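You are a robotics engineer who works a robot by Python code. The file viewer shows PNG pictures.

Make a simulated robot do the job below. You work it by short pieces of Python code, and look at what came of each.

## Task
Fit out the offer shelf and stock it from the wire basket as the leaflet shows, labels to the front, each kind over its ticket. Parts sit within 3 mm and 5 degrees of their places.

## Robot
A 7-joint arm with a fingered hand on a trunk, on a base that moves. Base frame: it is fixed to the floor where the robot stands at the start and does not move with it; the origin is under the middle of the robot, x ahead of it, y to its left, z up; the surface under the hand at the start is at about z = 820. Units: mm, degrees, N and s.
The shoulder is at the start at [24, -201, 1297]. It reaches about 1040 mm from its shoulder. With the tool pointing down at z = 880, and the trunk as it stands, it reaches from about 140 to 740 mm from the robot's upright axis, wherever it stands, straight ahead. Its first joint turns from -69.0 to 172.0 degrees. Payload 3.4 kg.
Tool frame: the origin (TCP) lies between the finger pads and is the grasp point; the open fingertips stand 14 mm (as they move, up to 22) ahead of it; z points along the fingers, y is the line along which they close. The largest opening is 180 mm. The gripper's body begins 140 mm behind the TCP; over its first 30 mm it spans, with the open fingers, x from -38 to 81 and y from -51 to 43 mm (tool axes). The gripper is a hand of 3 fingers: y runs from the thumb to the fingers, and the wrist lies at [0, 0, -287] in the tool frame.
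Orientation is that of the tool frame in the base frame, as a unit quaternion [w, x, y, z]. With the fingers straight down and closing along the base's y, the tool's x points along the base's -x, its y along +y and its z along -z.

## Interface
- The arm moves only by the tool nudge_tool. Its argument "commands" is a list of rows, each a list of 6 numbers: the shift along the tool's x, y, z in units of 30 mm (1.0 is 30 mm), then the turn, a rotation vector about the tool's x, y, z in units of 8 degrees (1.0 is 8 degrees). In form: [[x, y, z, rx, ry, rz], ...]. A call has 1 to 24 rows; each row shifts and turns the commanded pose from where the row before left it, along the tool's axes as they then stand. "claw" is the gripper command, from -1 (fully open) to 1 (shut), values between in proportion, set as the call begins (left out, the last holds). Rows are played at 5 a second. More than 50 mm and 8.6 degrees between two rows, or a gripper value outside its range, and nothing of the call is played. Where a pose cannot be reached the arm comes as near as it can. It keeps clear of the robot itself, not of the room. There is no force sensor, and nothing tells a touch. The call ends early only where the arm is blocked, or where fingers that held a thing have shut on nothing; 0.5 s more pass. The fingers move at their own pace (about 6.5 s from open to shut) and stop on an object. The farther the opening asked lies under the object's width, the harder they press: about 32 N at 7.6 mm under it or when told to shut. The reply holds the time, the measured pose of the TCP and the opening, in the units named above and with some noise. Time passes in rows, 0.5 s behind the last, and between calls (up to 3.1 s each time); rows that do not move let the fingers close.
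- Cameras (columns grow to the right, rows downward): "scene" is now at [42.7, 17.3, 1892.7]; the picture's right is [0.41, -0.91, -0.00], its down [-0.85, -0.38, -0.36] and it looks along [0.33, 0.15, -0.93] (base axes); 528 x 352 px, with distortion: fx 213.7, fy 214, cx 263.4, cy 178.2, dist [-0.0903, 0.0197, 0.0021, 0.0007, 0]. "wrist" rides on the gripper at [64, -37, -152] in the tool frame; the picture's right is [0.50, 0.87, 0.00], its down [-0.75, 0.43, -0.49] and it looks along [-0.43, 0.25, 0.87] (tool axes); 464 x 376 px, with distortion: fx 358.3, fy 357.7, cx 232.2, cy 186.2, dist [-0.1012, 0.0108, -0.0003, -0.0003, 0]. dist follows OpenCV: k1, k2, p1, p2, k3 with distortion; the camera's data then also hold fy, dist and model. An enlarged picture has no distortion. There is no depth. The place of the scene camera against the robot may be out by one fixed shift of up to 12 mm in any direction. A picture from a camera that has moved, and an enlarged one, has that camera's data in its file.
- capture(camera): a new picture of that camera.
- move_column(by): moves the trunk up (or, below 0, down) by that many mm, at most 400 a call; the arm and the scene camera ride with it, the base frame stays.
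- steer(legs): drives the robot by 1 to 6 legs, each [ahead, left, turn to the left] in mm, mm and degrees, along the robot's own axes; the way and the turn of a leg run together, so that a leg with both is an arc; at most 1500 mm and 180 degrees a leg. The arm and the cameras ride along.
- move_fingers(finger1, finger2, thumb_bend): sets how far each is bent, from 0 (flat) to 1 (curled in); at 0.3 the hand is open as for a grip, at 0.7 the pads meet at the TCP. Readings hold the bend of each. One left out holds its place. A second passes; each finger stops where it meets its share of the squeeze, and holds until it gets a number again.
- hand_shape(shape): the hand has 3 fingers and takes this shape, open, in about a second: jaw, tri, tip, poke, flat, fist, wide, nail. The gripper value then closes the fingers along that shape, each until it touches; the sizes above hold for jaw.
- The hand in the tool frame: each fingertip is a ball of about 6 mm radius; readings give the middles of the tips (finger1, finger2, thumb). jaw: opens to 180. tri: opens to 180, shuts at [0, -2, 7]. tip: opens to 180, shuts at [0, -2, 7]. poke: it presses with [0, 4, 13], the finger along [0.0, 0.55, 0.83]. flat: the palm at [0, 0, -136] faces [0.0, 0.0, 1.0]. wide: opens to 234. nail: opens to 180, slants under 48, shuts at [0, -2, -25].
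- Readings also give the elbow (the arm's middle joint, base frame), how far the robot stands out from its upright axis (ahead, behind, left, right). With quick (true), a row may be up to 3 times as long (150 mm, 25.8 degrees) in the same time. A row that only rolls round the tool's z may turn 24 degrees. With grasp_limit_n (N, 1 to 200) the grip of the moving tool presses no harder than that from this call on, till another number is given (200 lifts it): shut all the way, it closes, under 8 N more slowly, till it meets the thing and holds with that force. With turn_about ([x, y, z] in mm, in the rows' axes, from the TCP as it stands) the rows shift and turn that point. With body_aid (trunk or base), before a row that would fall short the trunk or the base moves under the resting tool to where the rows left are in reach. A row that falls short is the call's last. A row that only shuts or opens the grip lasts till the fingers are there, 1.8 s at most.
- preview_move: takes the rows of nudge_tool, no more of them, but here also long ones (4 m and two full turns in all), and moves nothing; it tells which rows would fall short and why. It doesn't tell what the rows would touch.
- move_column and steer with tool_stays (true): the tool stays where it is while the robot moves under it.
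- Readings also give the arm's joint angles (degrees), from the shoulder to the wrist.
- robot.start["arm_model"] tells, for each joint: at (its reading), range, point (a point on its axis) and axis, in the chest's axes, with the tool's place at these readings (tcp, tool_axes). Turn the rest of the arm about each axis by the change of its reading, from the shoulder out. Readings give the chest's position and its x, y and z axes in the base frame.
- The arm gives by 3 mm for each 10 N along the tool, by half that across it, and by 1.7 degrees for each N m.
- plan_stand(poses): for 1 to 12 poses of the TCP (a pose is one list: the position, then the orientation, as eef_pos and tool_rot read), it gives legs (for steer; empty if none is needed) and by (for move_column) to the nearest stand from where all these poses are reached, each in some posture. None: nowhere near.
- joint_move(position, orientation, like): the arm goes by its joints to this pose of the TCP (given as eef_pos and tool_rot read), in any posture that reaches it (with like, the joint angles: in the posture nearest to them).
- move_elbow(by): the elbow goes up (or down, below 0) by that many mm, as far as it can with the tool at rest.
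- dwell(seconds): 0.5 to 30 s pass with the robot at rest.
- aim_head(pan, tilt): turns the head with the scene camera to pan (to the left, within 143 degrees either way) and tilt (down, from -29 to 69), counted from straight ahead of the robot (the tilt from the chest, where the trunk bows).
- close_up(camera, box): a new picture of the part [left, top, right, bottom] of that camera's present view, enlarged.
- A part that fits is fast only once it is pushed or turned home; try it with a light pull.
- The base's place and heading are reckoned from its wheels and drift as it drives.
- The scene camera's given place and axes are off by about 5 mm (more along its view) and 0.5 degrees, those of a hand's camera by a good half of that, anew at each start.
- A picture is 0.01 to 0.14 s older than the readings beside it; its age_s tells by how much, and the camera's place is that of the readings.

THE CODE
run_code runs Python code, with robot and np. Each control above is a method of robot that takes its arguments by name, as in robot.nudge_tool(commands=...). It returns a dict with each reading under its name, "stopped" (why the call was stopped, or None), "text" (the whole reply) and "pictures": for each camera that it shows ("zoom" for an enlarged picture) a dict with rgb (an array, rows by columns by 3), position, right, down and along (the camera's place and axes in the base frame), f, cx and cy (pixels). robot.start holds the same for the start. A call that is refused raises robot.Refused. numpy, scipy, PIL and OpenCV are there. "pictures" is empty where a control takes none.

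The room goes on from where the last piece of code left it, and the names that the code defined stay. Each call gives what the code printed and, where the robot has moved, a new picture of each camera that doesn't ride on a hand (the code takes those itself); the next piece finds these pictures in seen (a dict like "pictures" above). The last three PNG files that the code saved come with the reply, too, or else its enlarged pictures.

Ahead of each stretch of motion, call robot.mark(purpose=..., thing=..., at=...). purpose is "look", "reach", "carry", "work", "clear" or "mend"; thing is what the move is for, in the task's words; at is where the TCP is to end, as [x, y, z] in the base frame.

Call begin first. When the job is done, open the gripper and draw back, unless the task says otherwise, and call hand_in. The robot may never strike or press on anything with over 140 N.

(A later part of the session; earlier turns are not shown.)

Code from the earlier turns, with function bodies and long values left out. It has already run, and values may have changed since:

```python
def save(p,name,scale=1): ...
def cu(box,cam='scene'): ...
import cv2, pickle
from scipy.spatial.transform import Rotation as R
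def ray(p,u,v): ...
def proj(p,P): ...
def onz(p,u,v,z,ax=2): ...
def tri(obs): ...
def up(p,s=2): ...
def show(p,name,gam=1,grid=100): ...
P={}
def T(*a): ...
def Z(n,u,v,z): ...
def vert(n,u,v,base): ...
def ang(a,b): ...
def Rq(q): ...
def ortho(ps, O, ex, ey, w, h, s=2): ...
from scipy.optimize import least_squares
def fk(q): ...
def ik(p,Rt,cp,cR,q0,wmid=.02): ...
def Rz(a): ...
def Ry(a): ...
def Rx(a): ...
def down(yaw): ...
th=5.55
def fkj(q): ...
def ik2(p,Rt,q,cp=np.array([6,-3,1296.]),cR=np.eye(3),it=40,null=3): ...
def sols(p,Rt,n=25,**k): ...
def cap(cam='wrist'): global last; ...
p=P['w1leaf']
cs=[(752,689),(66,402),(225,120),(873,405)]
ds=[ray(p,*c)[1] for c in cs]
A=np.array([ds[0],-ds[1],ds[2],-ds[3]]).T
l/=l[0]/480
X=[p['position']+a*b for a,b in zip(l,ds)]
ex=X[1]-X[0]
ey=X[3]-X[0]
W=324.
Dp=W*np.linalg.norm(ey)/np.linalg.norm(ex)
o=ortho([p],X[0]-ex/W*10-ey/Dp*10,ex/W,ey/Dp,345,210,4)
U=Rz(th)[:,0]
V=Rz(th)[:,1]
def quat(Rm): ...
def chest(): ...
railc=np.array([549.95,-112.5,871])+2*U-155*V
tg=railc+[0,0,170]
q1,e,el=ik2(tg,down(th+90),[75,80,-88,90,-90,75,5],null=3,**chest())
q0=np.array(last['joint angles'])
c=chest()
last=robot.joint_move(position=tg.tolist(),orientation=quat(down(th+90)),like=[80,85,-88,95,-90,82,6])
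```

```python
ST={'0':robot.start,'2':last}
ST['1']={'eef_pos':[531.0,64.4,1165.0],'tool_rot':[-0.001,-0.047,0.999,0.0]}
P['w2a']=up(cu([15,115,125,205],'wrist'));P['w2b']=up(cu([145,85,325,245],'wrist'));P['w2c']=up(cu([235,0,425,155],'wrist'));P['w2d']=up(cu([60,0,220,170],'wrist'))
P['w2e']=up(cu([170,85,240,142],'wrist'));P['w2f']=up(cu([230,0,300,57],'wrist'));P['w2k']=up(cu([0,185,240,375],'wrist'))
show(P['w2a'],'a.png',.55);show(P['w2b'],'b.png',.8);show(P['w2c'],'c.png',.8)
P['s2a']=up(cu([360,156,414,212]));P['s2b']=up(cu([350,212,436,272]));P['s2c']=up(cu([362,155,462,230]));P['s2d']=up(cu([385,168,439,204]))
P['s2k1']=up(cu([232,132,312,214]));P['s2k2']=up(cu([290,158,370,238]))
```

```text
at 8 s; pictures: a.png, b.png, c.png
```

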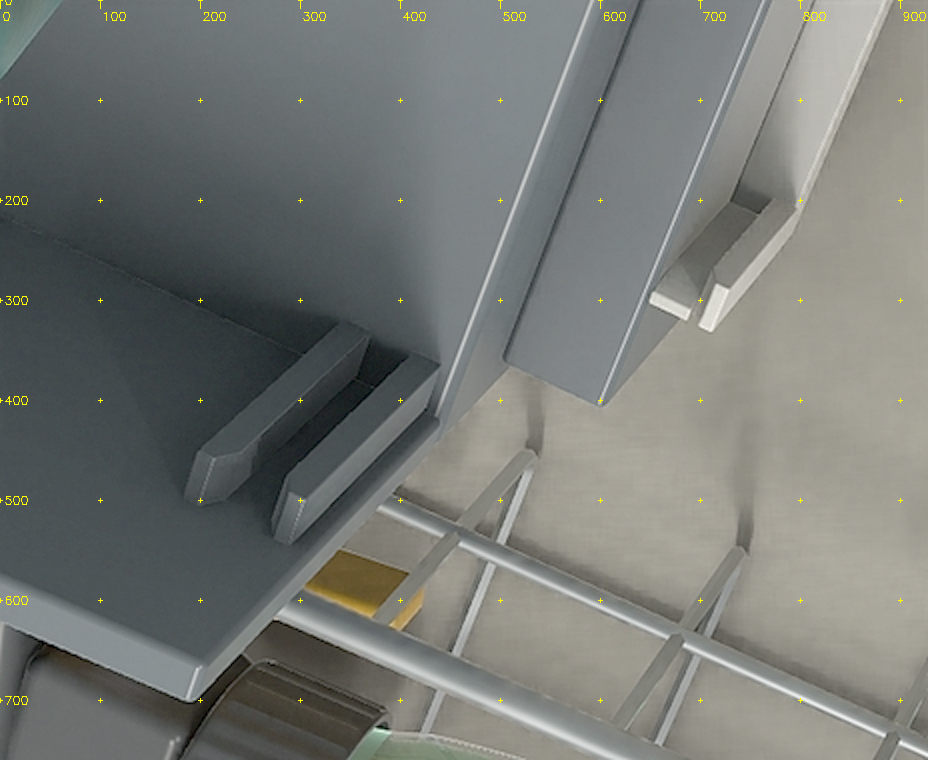

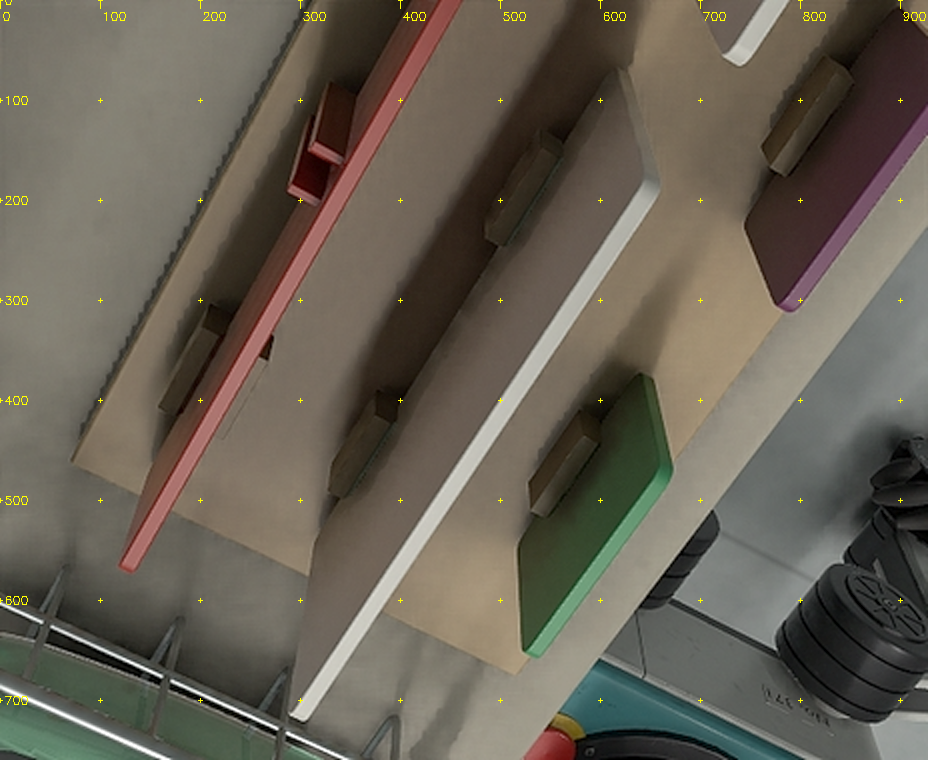

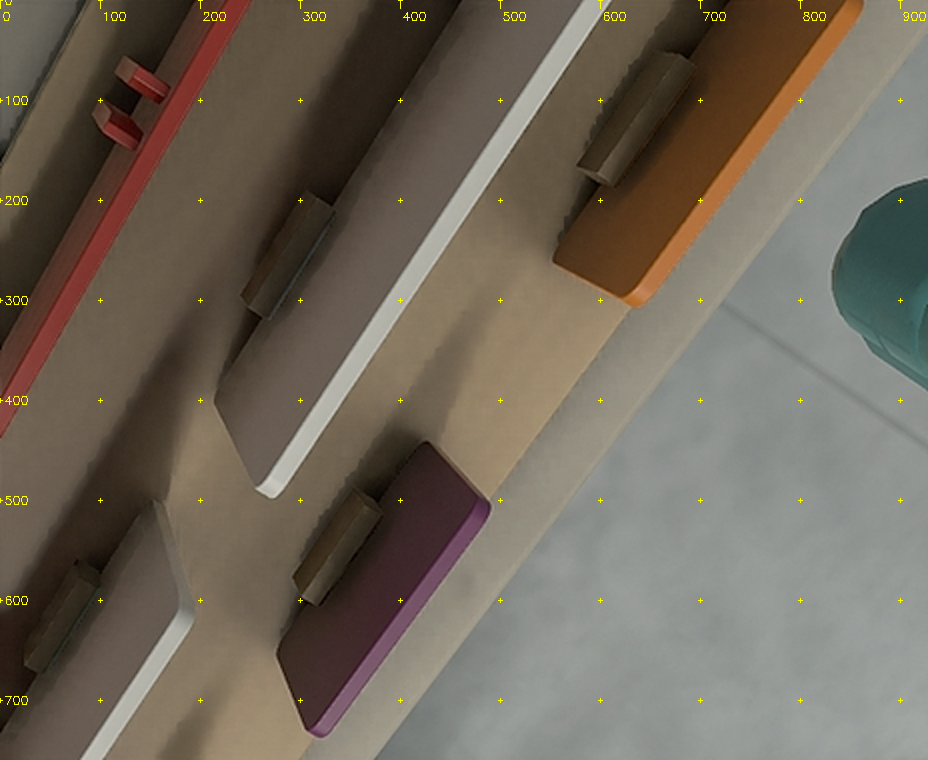

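```python
show(P['w2d'],'a.png',.7);show(P['w2e'],'b.png',.7);show(P['s2c'],'c.png',.6)
```

```text
at 8 s; pictures: a.png, b.png, c.png
```

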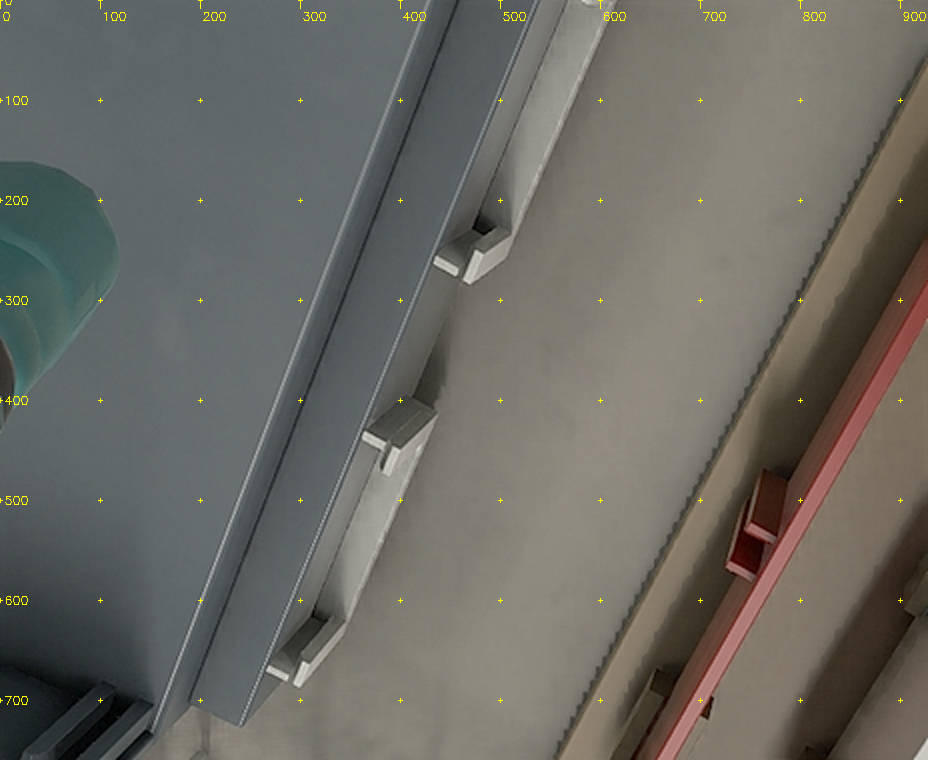

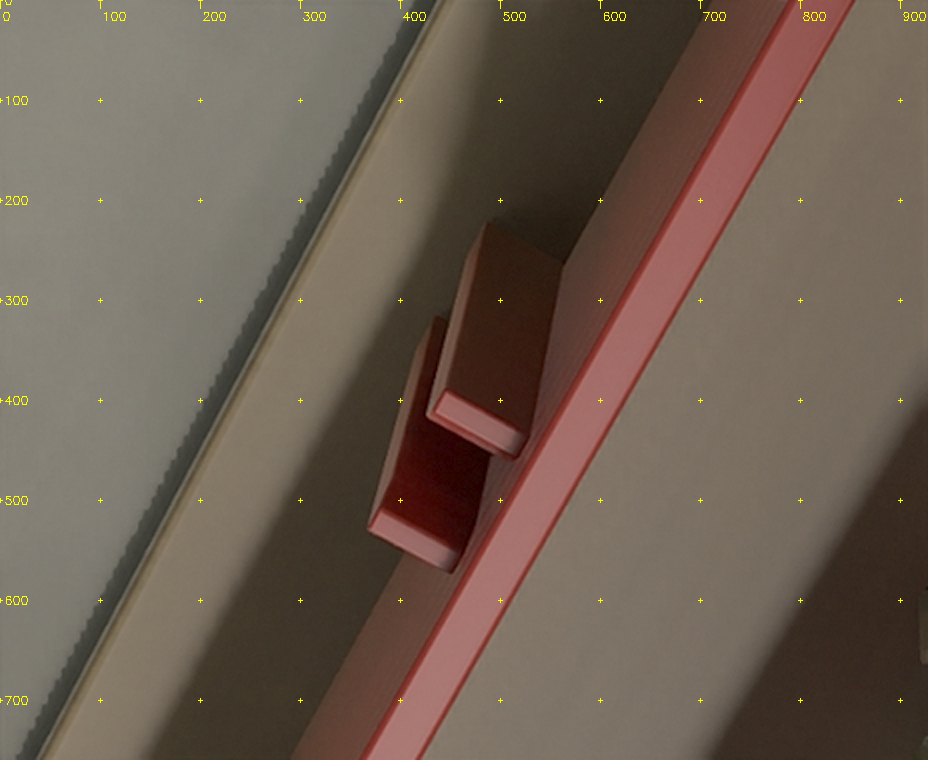

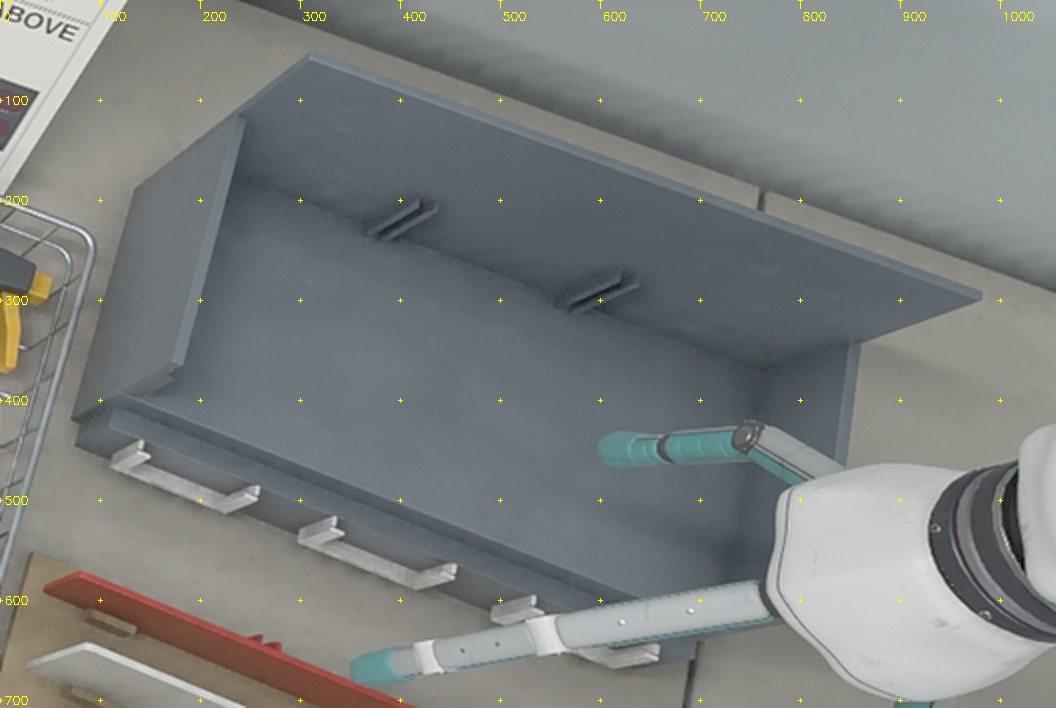

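```python
PAR0=dict(x=670.5,y=-257.5,z=820,yaw=5.55,W=324,D=159.5,hf=57.5,hw=118,hb=188,bd=14,hbar=42,pitch=105.3,hh=33,ha=23,h0=6)
PSG=dict(x=20,y=20,z=5,yaw=2,W=5,D=5,hf=5,hw=5,hb=10,bd=.3,hbar=5,pitch=3,hh=1,ha=1,h0=4)
def mpt(n,m):
    W=m['W']/2;D=m['D']
    d=dict(barTFL=(-m['bd'],W-6,m['hbar']),barTBL=(0,W-6,m['hbar']),barBFL=(-m['bd'],W-6,0),bodyBFL=(0,W,0),floorFLo=(0,W,m['hf']),wallTFLo=(0,W,m['hw']),wallTFLi=(0,W-6,m['hw']),
      backTLb=(D,W,m['hb']),backTLf=(D-6,W,m['hb']),wallTBLo=(D-6,W,m['hw']),floorBL=(D-6,W-6,m['hf']),bodyBBL=(D,W,0),backTRb=(D,-W,m['hb']),wallTFRo=(0,-W,m['hw']),wallTFRi=(0,-W+6,m['hw']),wallTBRo=(D-6,-W,m['hw']),
      barTFR=(-m['bd'],-W+6,m['hbar']),barTBR=(0,-W+6,m['hbar']),floorBR=(D-6,-W+6,m['hf']))
    for i in range(3):
        d[f'h{i}L']=(-m['ha'],(1-i)*m['pitch']+m['hh'],m['h0']);d[f'h{i}R']=(-m['ha'],(1-i)*m['pitch']-m['hh'],m['h0'])
    return d.get(n)
OBS=[]
def add(pic,**k):
    for n,(u,v) in k.items():OBS.append((pic,n,u,v))
add('w0c',barTFL=(789,419),barTBL=(771,457),barBFL=(803,330),bodyBFL=(804,378),floorFLo=(785,504),wallTFLo=(761,664),wallTFLi=(741,659),h0L=(750,309),h0R=(510,218),h1L=(359,161),h1R=(102,64))
add('w0d',h2L=(386,259),h2R=(119,156))
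add('w0e',backTLb=(733,681),backTLf=(736,671),wallTBLo=(779,484),floorBL=(793,353))
add('w2a',barTFL=(603,406),barTBL=(504,362),wallTFLo=(192,701),wallTFLi=(205,666))
add('s0c',backTLb=(388,68),wallTFLo=(281,397),barTFL=(243,484),barBFL=(223,519),bodyBFL=(219,495),wallTFRo=(931,580))
add('s1a',bodyBFL=(58,412),barBFL=(61,437),backTRb=(1005,280),wallTFRo=(843,615),wallTBRo=(879,334),barTFR=(705,659),barTFL=(97,420))
add('s2c',backTLb=(311,52),bodyBBL=(135,190),bodyBFL=(72,419),barBFL=(76,445),backTRb=(982,291),wallTBRo=(861,345),wallTFLo=(172,360))
add('w0b',trayFL=(886,231),railTL=(652,707),d1TL=(725,588),d1TR=(71,317),gTL=(703,311),gTR=(446,199),pTL=(245,107))
add('w0a',d2TL=(673,637),oTL=(489,293),pTR=(689,384))
add('w2b',trayFL=(514,674),trayBL=(73,462),railTL=(127,571),d1TL=(299,719),d1TR=(652,185),gTL=(531,656),gTR=(665,472),pTL=(785,310))
add('w2c',d2TL=(266,495),oTL=(633,304),pTR=(484,503))
add('s0a',trayFL=(50,587),trayBL=(153,173),railTL=(219,177),d1TL=(219,291),d1TR=(759,452))
add('s0b',d2TL=(323,103),d2TR=(867,265),oTL=(476,352),oTR=(698,419),trayFR=(733,570))
add('s1b',trayFL=(76,304),trayBL=(147,39),railTL=(205,65),d1TL=(214,153),d1TR=(555,294),d2TL=(617,321),d2TR=(976,470),railTR=(946,369),oTL=(705,493),oTR=(849,552),trayFR=(849,635),pTL=(462,390),gTL=(220,287),gTR=(354,342),pTR=(597,446))
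import re
def stn(pic): return re.match(r'[ws]\d+',pic).group()
def corr(p,ce,se=np.zeros(6),be=None):
    q=dict(p);C=np.array([p['right'],p['down'],p['along']]).T
    pos=p['position']+C@ce[:3];C=C@R.from_rotvec(np.radians(ce[3:])).as_matrix()
    pos=pos+se[:3];C=R.from_rotvec(np.radians(se[3:])).as_matrix()@C
    if be is not None: c0=np.array([600,-200,0]);pos=Rz(be[2])@(pos-c0)+c0+[be[0],be[1],0];C=Rz(be[2])@C
    q['position']=pos;q['right'],q['down'],q['along']=C.T;return q
CAL={}
def BA(verbose=True):
    sts=sorted({stn(o[0]) for o in OBS});free=sorted({o[1] for o in OBS if mpt(o[1],PAR0) is None});ks=list(PAR0)
    X0=[onz(P[[o for o in OBS if o[1]==n][0][0]],*[o for o in OBS if o[1]==n][0][2:],860) for n in free]
    x0=np.r_[[PAR0[k] for k in ks],np.zeros(15+6*len(sts)),np.ravel(X0)]
    def un(x):
        m=dict(zip(ks,x));i=len(ks);return m,x[i:i+6],x[i+6:i+12],x[i+12:i+15],dict(zip(sts,x[i+15:i+15+6*len(sts)].reshape(-1,6))),dict(zip(free,x[i+15+6*len(sts):].reshape(-1,3)))
    def f(x):
        m,we,sc,be,se,fp=un(x);cams={n:corr(P[n],we if n[0]=='w' else sc,se[stn(n)],be if stn(n)[1:]=='0' else None) for n in {o[0] for o in OBS}};Rm=Rz(m['yaw']);r=[]
        for pic,n,u,v in OBS:
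            X=fp[n] if n in fp else Rm@mpt(n,m)+[m['x'],m['y'],m['z']]
            r+=list((proj(cams[pic],X)[0]-[u,v])/(2.5 if n in fp else 1.5))
        r+=[(m[k]-PAR0[k])/PSG[k] for k in ks]+[(m['D']/m['W']-.4915)/.002,(m['pitch']/m['W']-105.3/324)/.001]
        r+=list(we/[2,2,2,.25,.25,.25])+list(sc/[7,7,8,.4,.4,.4])+list(be/[6,6,.5])
        for k in sts:r+=list(se[k]/([.4,.4,.4,.08,.08,.08] if k[0]=='w' else [1,1,1,.08,.08,.08]))
        return np.array(r)
    s_=least_squares(f,x0,loss='soft_l1',f_scale=2,x_scale='jac',max_nfev=30);m,we,sc,be,se,fp=un(s_.x);CAL.update(m=m,we=we,sc=sc,be=be,se=se,fp=fp)
    sd=np.sqrt(np.diag(np.linalg.inv(s_.jac.T@s_.jac)))
    print({k:(round(float(m[k]),2),round(float(sd[i]),2)) for i,k in enumerate(ks)});print('we',we,sd[len(ks):len(ks)+6],'sc',sc,'be',be)
    for k in sts:print(k,se[k])
    res=s_.fun[:2*len(OBS)].reshape(-1,2);print('rms',res.std(),[(o[:2],r.round(1)) for o,r in zip(OBS,res) if np.abs(r).max()>2])
    if verbose:
        for n in free:print(n,toS(fp[n]))
def toS(X): m=CAL['m'];return (np.array(X,float)-[m['x'],m['y'],m['z']])@Rz(m['yaw'])
def S(a,b,h): m=CAL['m'];return Rz(m['yaw'])@[a,b,h]+[m['x'],m['y'],m['z']]
def C(n): return corr(P[n],CAL['we'] if n[0]=='w' else CAL['sc'],CAL['se'].get(stn(n),np.zeros(6)),CAL['be'] if stn(n)[1:]=='0' else None)
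BA()
```

```text
{'x': (673.47, 1.46), 'y': (-260.06, 1.47), 'z': (820.86, 2.66), 'yaw': (5.52, 0.24), 'W': (324.65, 1.43), 'D': (159.32, 0.78), 'hf': (58.73, 0.95), 'hw': (118.4, 0.76), 'hb': (187.72, 1.0), 'bd': (13.64, 0.19), 'hbar': (41.48, 0.6), 'pitch': (105.7, 0.53), 'hh': (32.9, 0.22), 'ha': (21.98, 0.84), 'h0': (12.22, 1.5)}
we [-0.12  1.34  0.62  0.14 -0.32 -0.09] [1.43 1.6  1.77 0.13 0.15 0.19] sc [ 3.75  2.22  2.92 -0.29 -0.46 -0.09] be [ 0.75 -0.11 -0.02]
s0 [-0.17  0.05 -0.3   0.02  0.06  0.01]
s1 [ 0.23 -0.06  0.11  0.01 -0.03 -0.01]
s2 [-0.04 -0.06  0.12 -0.01 -0.02  0.  ]
w0 [ 0.03 -0.01  0.44  0.03 -0.06 -0.02]
w2 [-0.03  0.02 -0.43 -0.05 -0.08  0.01]
rms 0.6884643708418768 [(('w0c', 'wallTFLi'), array([-2.6, -1.2])), (('w0e', 'floorBL'), array([ 0.6, -2.3])), (('w2a', 'barTBL'), array([-1.7, -2. ])), (('w2a', 'wallTFLo'), array([0.2, 3.3])), (('s0c', 'barTFL'), array([0.8, 2.2]))]
d1TL [-150.21  153.22   79.73]
d1TR [-150.13   12.86   80.94]
d2TL [-150.43  -12.52   79.64]
d2TR [-149.87 -153.14   79.83]
gTL [-195.18  127.98   54.82]
gTR [-194.85   71.54   55.49]
oTL [-195.44  -71.11   54.76]
oTR [-194.3  -129.31   52.99]
pTL [-195.32   28.13   55.36]
pTR [-194.99  -28.47   54.72]
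railTL [-105.13  155.4    52.47]
railTR [ -90.93 -181.98   12.65]
trayBL [-85.93 165.08   3.57]
trayFL [-214.79  164.37    4.18]
trayFR [-214.04 -166.18    3.92]
at 8 s; pictures: none, as the robot has not moved
```

```python
from scipy.spatial.transform import Slerp
CMD=[tg.copy(),down(th+90)]
def rows_from(poses,start=None):
    p,Rm=start or CMD;rows=[]
    for p2,R2 in poses:
        rows.append([float(x) for x in np.r_[Rm.T@(p2-p)/30,np.degrees(R.from_matrix(Rm.T@R2).as_rotvec())/8]]);p,Rm=p2,R2
    return rows
def line(p2,R2=None,n=None,step=30,start=None,ease=True):
    p,Rm=start or CMD;p2=np.array(p2,float);R2=Rm if R2 is None else R2;w=R.from_matrix(Rm.T@R2).as_rotvec()
    if n is None:n=int(max(1,np.ceil(max(np.linalg.norm(p2-p)/step,np.degrees(np.linalg.norm(w))/6))))
    ts=np.arange(1,n+1)/n
    if ease:ts=.5*ts+.5*(3*ts**2-2*ts**3)
    return [(p+(p2-p)*t,Rm@R.from_rotvec(w*t).as_matrix()) for t in ts]
def rep():
    p=np.array(last['eef_pos']);Rm=Rq(last['tool_rot'])
    print('t',last['time_s'],'stopped',last['stopped'],'pos',p,'S',toS(p),'err',p-CMD[0],'rot err',np.degrees(R.from_matrix(Rm@CMD[1].T).as_rotvec()),'w',last['width'],'bend',last['bend'],'tips',last['fingertips'],'q',last['joint angles'])
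    if last['stopped']:print(last['text'])
def play(poses,**k):
    global last
    for i in range(0,len(poses),24):
        ch=poses[i:i+24];last=robot.nudge_tool(commands=rows_from(ch),**k);CMD[:]=[ch[-1][0].copy(),ch[-1][1].copy()];k={a:b for a,b in k.items() if a=='quick'}
        rep()
        if last['stopped']:return False
    return True
def hold(n=1):return [(CMD[0].copy(),CMD[1].copy())]*n
def cl(w):return float(1-2*w/180)
def mark(purpose,thing,at):robot.mark(purpose=purpose,thing=thing,at=[round(float(x),1) for x in at])
def snap(k):
    ST[str(k)]=last;P[f'w{k}']=cap();return P[f'w{k}']
play(line(S(-105.1+2.7*-1,0,108),down(5.52+90),n=20),claw=cl(38))
show(up(snap(3)),'a.png',.8)
P['s3a']=up(cu([385,195,485,275]));show(P['s3a'],'b.png',.8)
```

```text
t 11.9 stopped None pos [ 566.  -271.2  927.4] S [-108.04   -0.74  106.54] err [-0.17 -0.76 -1.46] rot err [ 0.16  0.01 -0.09] w 38.1 bend [0.62, 0.62, 0.61] tips [[22.4, 12.8, 6.2], [-22.6, 13.2, 6.8], [-0.2, -23.8, 7.4]] q [62.7, 88.3, -72.4, 95.5, -92.0, 79.6, 7.1]
at 12 s; pictures: scene, a.png, b.png
```

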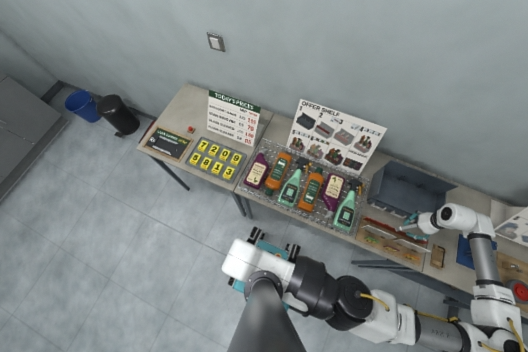

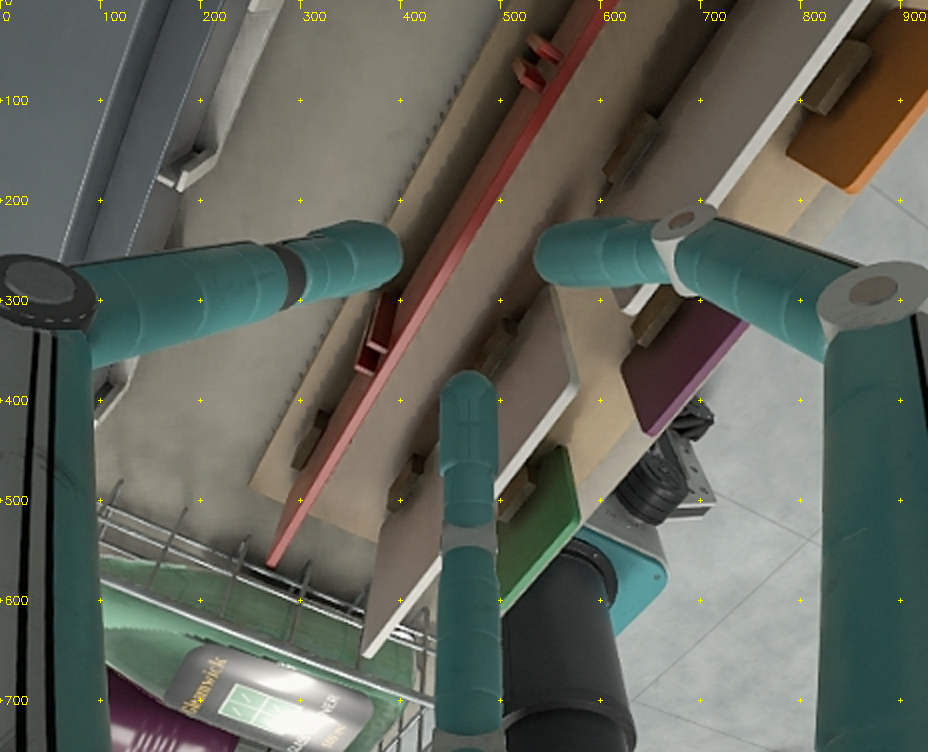

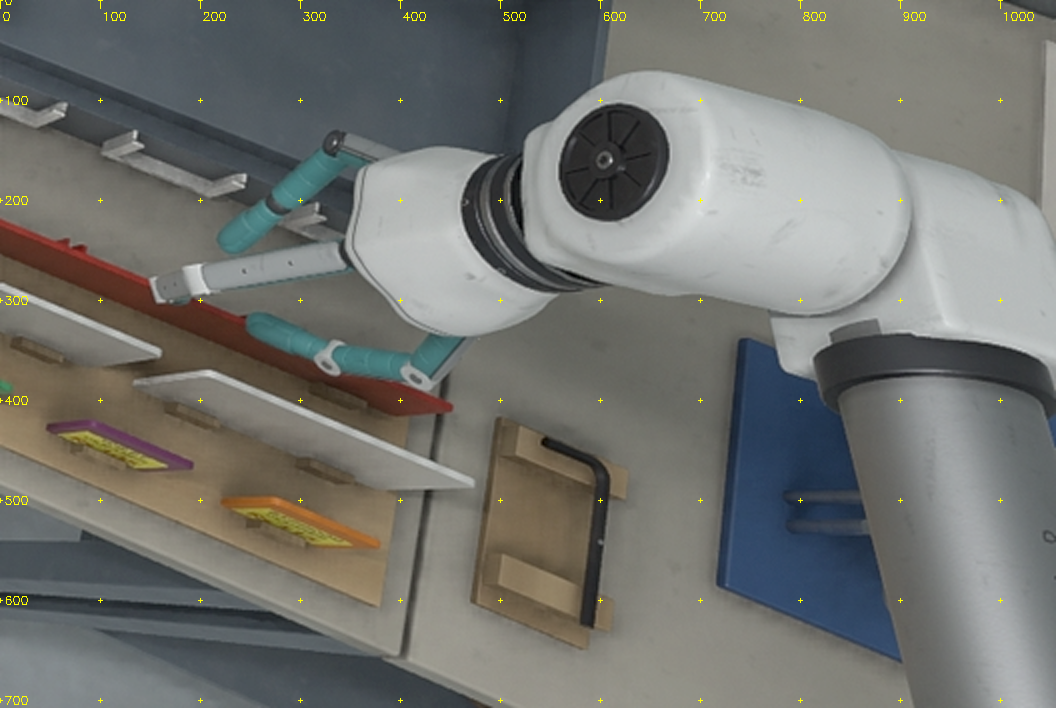

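```python
P['w3a']=up(cu([115,175,305,335],'wrist'));P['w3b']=up(cu([250,0,450,225],'wrist'));P['w3c']=up(cu([150,0,330,200],'wrist'))
def box(a0,a1,b0,b1,h0,h1,f=None):
    f=f or S;c=[f(a,b,h) for a in(a0,a1) for b in(b0,b1) for h in(h0,h1)]
    return [(c[i],c[j]) for i in range(8) for j in range(i+1,8) if bin(i^j).count('1')==1]
def over(n,segs,name,gam=.7,pts=(),segs2=()):
    p=C(n) if isinstance(n,str) else n;im=(255*(p['rgb']/255.)**gam).astype(np.uint8)
    for sg,col in((segs,(0,255,255)),(segs2,(255,0,255))):
      for a,b in sg:
        X=np.linspace(a,b,max(2,int(np.linalg.norm(a-b)*p['f']/np.linalg.norm(a-p['position'])/7)));X=X[(X-p['position'])@p['along']>30]
        if len(X):
          for u,v in proj(p,X):
            if 0<=u<im.shape[1] and 0<=v<im.shape[0]:cv2.circle(im,(int(u*16),int(v*16)),10,col,-1,cv2.LINE_AA,4)
    for X in pts:
        u,v=proj(p,X)[0]
        if abs(u)<5e3 and abs(v)<5e3:cv2.circle(im,(int(u*16),int(v*16)),64,(255,0,255),1,cv2.LINE_AA,4)
    show({'rgb':im},name)
rack=box(-107.1,-103.1,-155.3,155.3,8,53)+box(-152.2,-148.2,12.5,153.5,8,80)+box(-152.2,-148.2,-12.5,-153.5,8,80)
for b in(-52.8,52.8):rack+=box(-103.1,-96,b-6.3,b+6.3,8,48)
over('w3a',[],'a.png');over('w3b',[],'b.png');over('w3c',rack,'c.png')
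for n in ['w3a','w3b']:print({k:proj(C(n),v)[0].round() for k,v in CAL['fp'].items()})
```

```text
{'d1TL': array([332., 724.]), 'd1TR': array([819.,  83.]), 'd2TL': array([940., -81.]), 'd2TR': array([ 1951., -1430.]), 'gTL': array([645., 608.]), 'gTR': array([826., 396.]), 'oTL': array([1481., -374.]), 'oTR': array([1859., -845.]), 'pTL': array([993., 203.]), 'pTR': array([1246., -101.]), 'railTL': array([109., 507.]), 'railTR': array([ 1331., -1941.]), 'trayBL': array([ 61., 319.]), 'trayFL': array([628., 558.]), 'trayFR': array([ 1947., -1049.])}
{'d1TL': array([ -38., 1092.]), 'd1TR': array([296., 653.]), 'd2TL': array([379., 541.]), 'd2TR': array([1070., -382.]), 'gTL': array([ 177., 1013.]), 'gTR': array([300., 868.]), 'oTL': array([749., 341.]), 'oTR': array([1007.,   19.]), 'pTL': array([415., 736.]), 'pTR': array([588., 527.]), 'railTL': array([-190.,  943.]), 'railTR': array([ 646., -732.]), 'trayBL': array([-223.,  815.]), 'trayFL': array([165., 979.]), 'trayFR': array([1067., -121.])}
at 12 s; pictures: a.png, b.png, c.png
```

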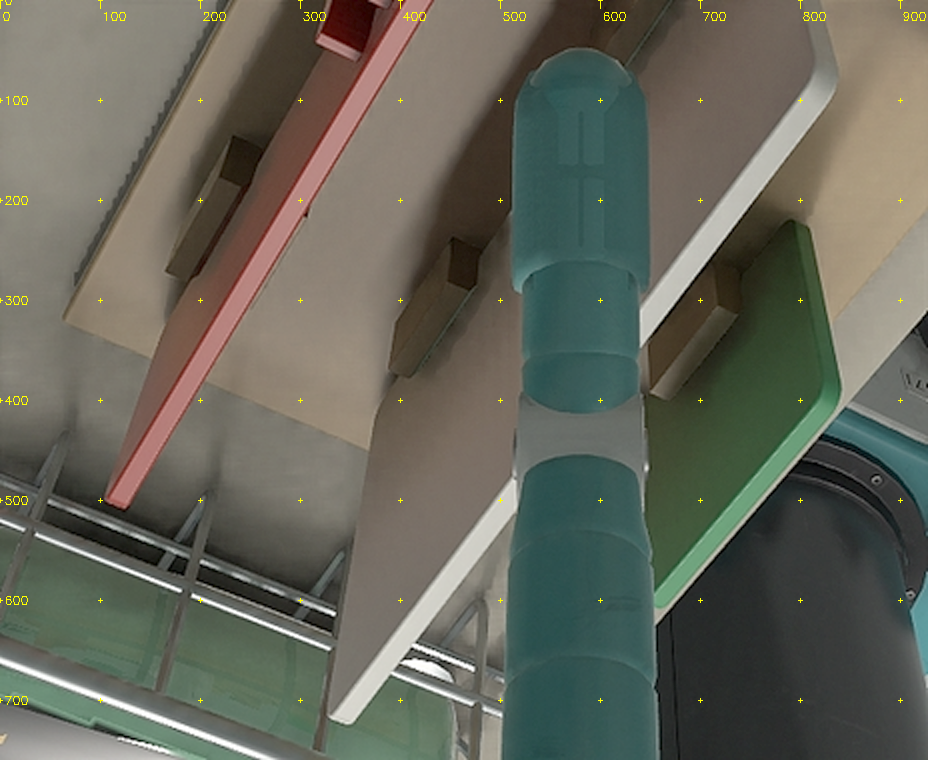

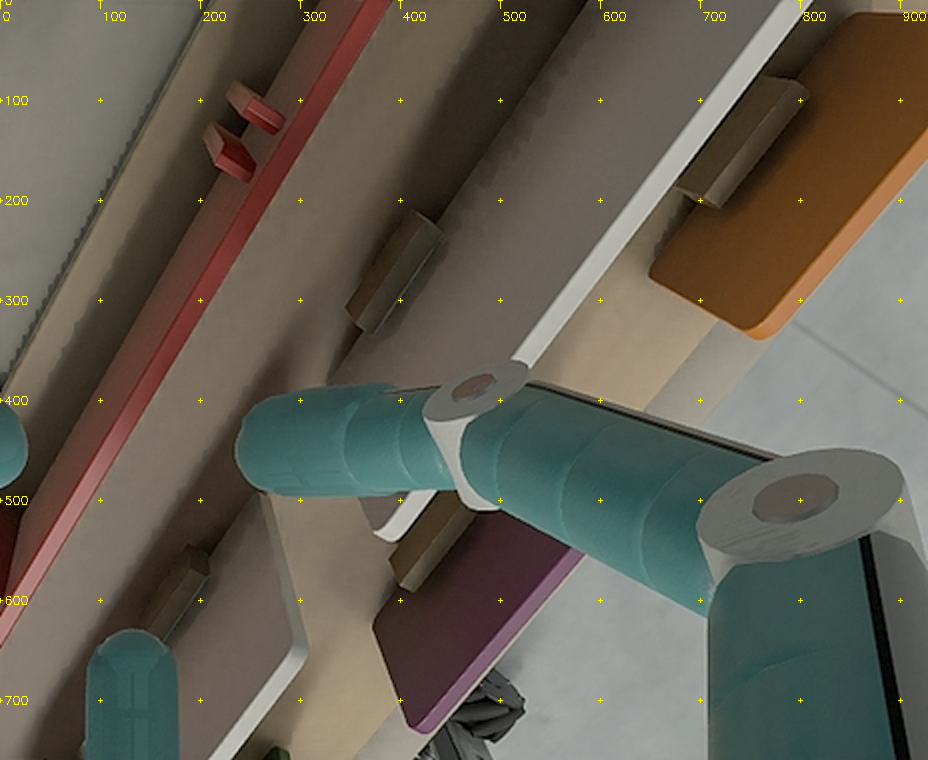

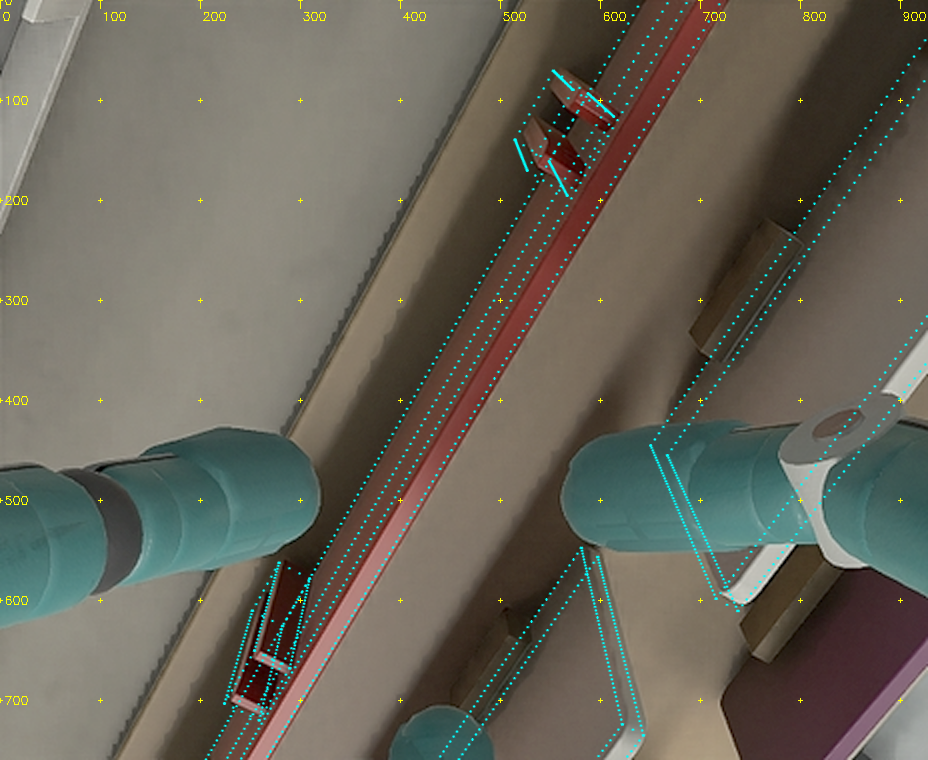

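```python
add('w3a',railTL=(115,505),d1TL=(340,722),d1TR=(826,85),gTR=(833,394),trayBL=(65,319))
add('w3b',d2TL=(386,539),oTL=(755,337),pTL=(420,732))
BA()
a_r=toS(CAL['fp']['railTL'])[0];h_r=toS(CAL['fp']['railTL'])[2]
YAW=CAL['m']['yaw']
play(line(S(a_r-2.6,0.3,h_r-10),down(YAW+90),n=5))
play(hold(1),claw=1,grasp_limit_n=25)
show(up(snap(4)),'a.png',.8)
```

```text
code21:54: RuntimeWarning: invalid value encountered in sqrt
  sd=np.sqrt(np.diag(np.linalg.inv(s_.jac.T@s_.jac)))
{'x': (673.36, 1.41), 'y': (-260.53, 1.39), 'z': (820.82, 2.35), 'yaw': (5.53, 0.23), 'W': (324.6, 1.15), 'D': (159.28, 0.67), 'hf': (58.72, 0.93), 'hw': (118.42, 0.68), 'hb': (187.71, 0.85), 'bd': (13.65, 0.19), 'hbar': (41.45, 0.59), 'pitch': (105.69, 0.46), 'hh': (32.89, 0.2), 'ha': (21.99, 0.83), 'h0': (12.21, 1.5)}
we [-0.41  1.32  0.59  0.15 -0.31 -0.07] [1.39 1.58 1.75 0.12 0.15 0.19] sc [ 4.25  2.38  2.93 -0.29 -0.46 -0.09] be [ 0.71 -0.29 -0.  ]
s0 [-0.15  0.09 -0.3   0.02  0.06  0.01]
s1 [ 0.23 -0.09  0.12  0.01 -0.02 -0.01]
s2 [-0.05 -0.07  0.12 -0.02 -0.02  0.  ]
w0 [ 0.03 -0.02  0.44  0.02 -0.07 -0.01]
w2 [-0.17 -0.16 -0.38 -0.1  -0.05  0.04]
w3 [ 0.14  0.19 -0.03  0.02 -0.01 -0.04]
rms 0.6726784374587013 [(('w0c', 'wallTFLi'), array([-2.6, -1.2])), (('w0e', 'floorBL'), array([ 0.6, -2.2])), (('w2a', 'barTBL'), array([-1.9, -2. ])), (('w2a', 'wallTFLo'), array([0.3, 3.3])), (('s0c', 'barTFL'), array([0.8, 2.3]))]
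d1TL [-150.26  153.14   79.67]
d1TR [-150.15   13.09   81.5 ]
d2TL [-150.48  -12.56   79.76]
d2TR [-149.87 -153.06   79.98]
gTL [-195.14  127.97   54.87]
gTR [-194.85   71.52   55.59]
oTL [-195.4   -71.17   54.73]
oTR [-194.29 -129.26   53.12]
pTL [-195.29   28.06   55.18]
pTR [-194.98  -28.44   54.84]
railTL [-105.1   155.37   52.45]
railTR [-341.72  285.1   705.84]
trayBL [-85.85 165.1    3.78]
trayFL [-214.77  164.34    4.21]
trayFR [-214.04 -166.08    4.14]
t 13.5 stopped None pos [ 566.5 -269.9  862. ] S [-107.27    0.97   41.18] err [ 0.36  0.71 -1.27] rot err [ 0.16  0.01 -0.1 ] w 38.1 bend [0.62, 0.62, 0.61] tips [[22.4, 12.8, 6.2], [-22.6, 13.2, 6.8], [-0.2, -23.8, 7.4]] q [57.4, 85.5, -75.5, 92.3, -93.5, 71.3, 6.9]
t 15.7 stopped None pos [ 565.3 -270.4  861.9] S [-108.51    0.59   41.08] err [-0.84  0.21 -1.37] rot err [ 0.16  0.01 -0.1 ] w 4.8 bend [0.71, 0.7, 0.69] tips [[2.9, 4.7, 5.9], [-4.2, 4.2, 6.7], [0.3, -7.6, 6.1]] q [57.4, 85.6, -75.5, 92.4, -93.5, 71.2, 7.0]
at 16 s; pictures: scene, a.png
```

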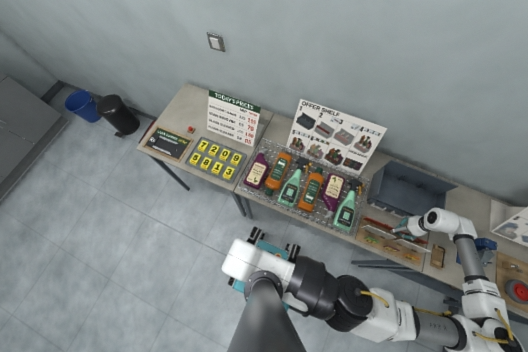

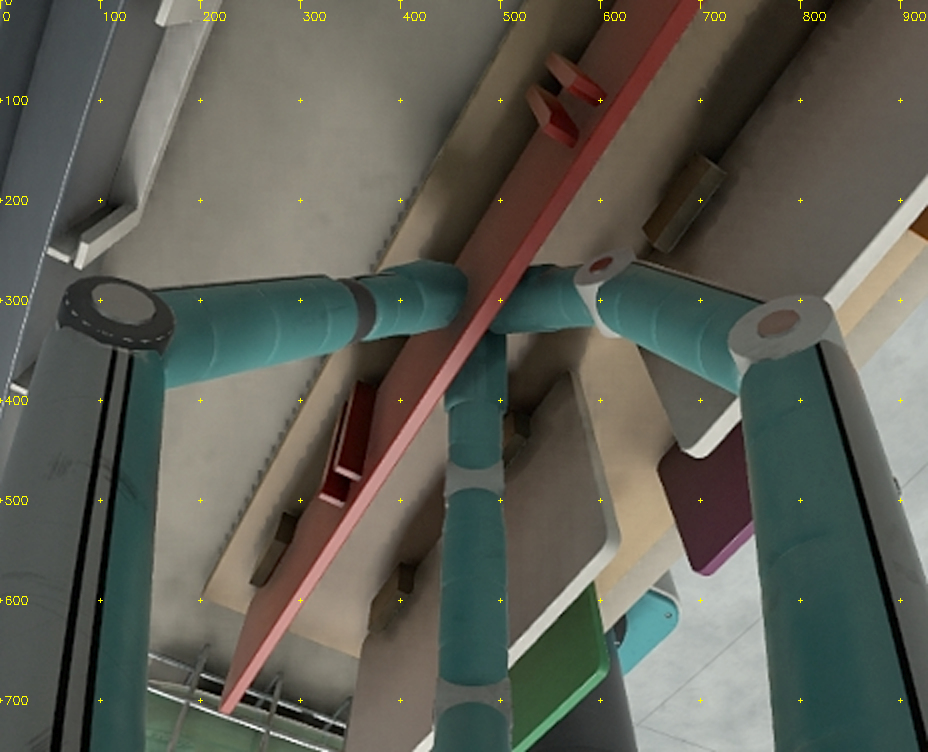

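```python
OBS[:]=[o for o in OBS if o[1]!='railTR']
P['w4a']=up(cu([90,175,290,375],'wrist'));P['w4b']=up(cu([190,0,380,160],'wrist'))
from scipy.interpolate import BSpline
def curve(ctrl,R2=None,n=None,step=30,rwin=(0,1),start=None,Rs=None,deg=2):
    # smooth B-spline from the present pose through the hull of ctrl; turns within rwin of the way
    p,Rm=start or CMD;c=np.array([p]+[np.array(x,float) for x in ctrl]);k=min(deg,len(c)-1)
    t=np.r_[[0]*k,np.linspace(0,1,len(c)-k+1),[1]*k];X=BSpline(t,c,k)(np.linspace(0,1,400));L=np.r_[0,np.cumsum(np.linalg.norm(np.diff(X,axis=0),axis=1))]
    R2=Rm if R2 is None else R2;w=R.from_matrix(Rm.T@R2).as_rotvec()
    f=np.clip((L/L[-1]-rwin[0])/(rwin[1]-rwin[0]),0,1);f=.5*f+.5*(3*f**2-2*f**3)
    Rf=Rs or (lambda g:Rm@R.from_rotvec(w*g).as_matrix());RR=[Rf(g) for g in f]
    dA=np.array([np.degrees(R.from_matrix(a.T@b).magnitude()) for a,b in zip(RR,RR[1:])])
    cost=np.r_[0,np.cumsum(np.maximum(np.diff(L)/step,dA/6.6))]
    n=n or int(np.ceil(cost[-1]));ts=np.arange(1,n+1)/n;ts=.5*ts+.5*(3*ts**2-2*ts**3)
    return [(np.array([np.interp(t_*cost[-1],cost,X[:,j]) for j in range(3)]),Rf(np.interp(t_*cost[-1],cost,f))) for t_ in ts]
mark('carry','front rail (red strip)',S(6,0.3,93))
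play(curve([S(-107.7,0.3,110),S(-70,0.3,170),S(6,0.3,175),S(6,0.3,162)],step=22))
show(up(snap(5)),'a.png',.7)
P['w5a']=up(cu([90,175,290,375],'wrist'));P['w5b']=up(cu([190,0,380,160],'wrist'))
P['w5c']=up(cu([80,290,180,375],'wrist'));show(P['w5c'],'b.png',.6)
P['s5a']=up(cu([362,160,472,240]));show(P['s5a'],'c.png',.7)
```

```text
t 18.3 stopped None pos [ 679.4 -259.5  982.7] S [  6.11   0.45 161.88] err [ 0.09  0.16 -0.12] rot err [0.08 0.08 0.06] w 4.5 bend [0.71, 0.7, 0.69] tips [[2.9, 4.7, 5.9], [-4.2, 4.2, 6.7], [-0.3, -6.3, 6.5]] q [73.4, 71.8, -69.5, 75.7, -96.4, 92.5, 2.6]
at 18 s; pictures: scene, a.png, b.png, c.png
```

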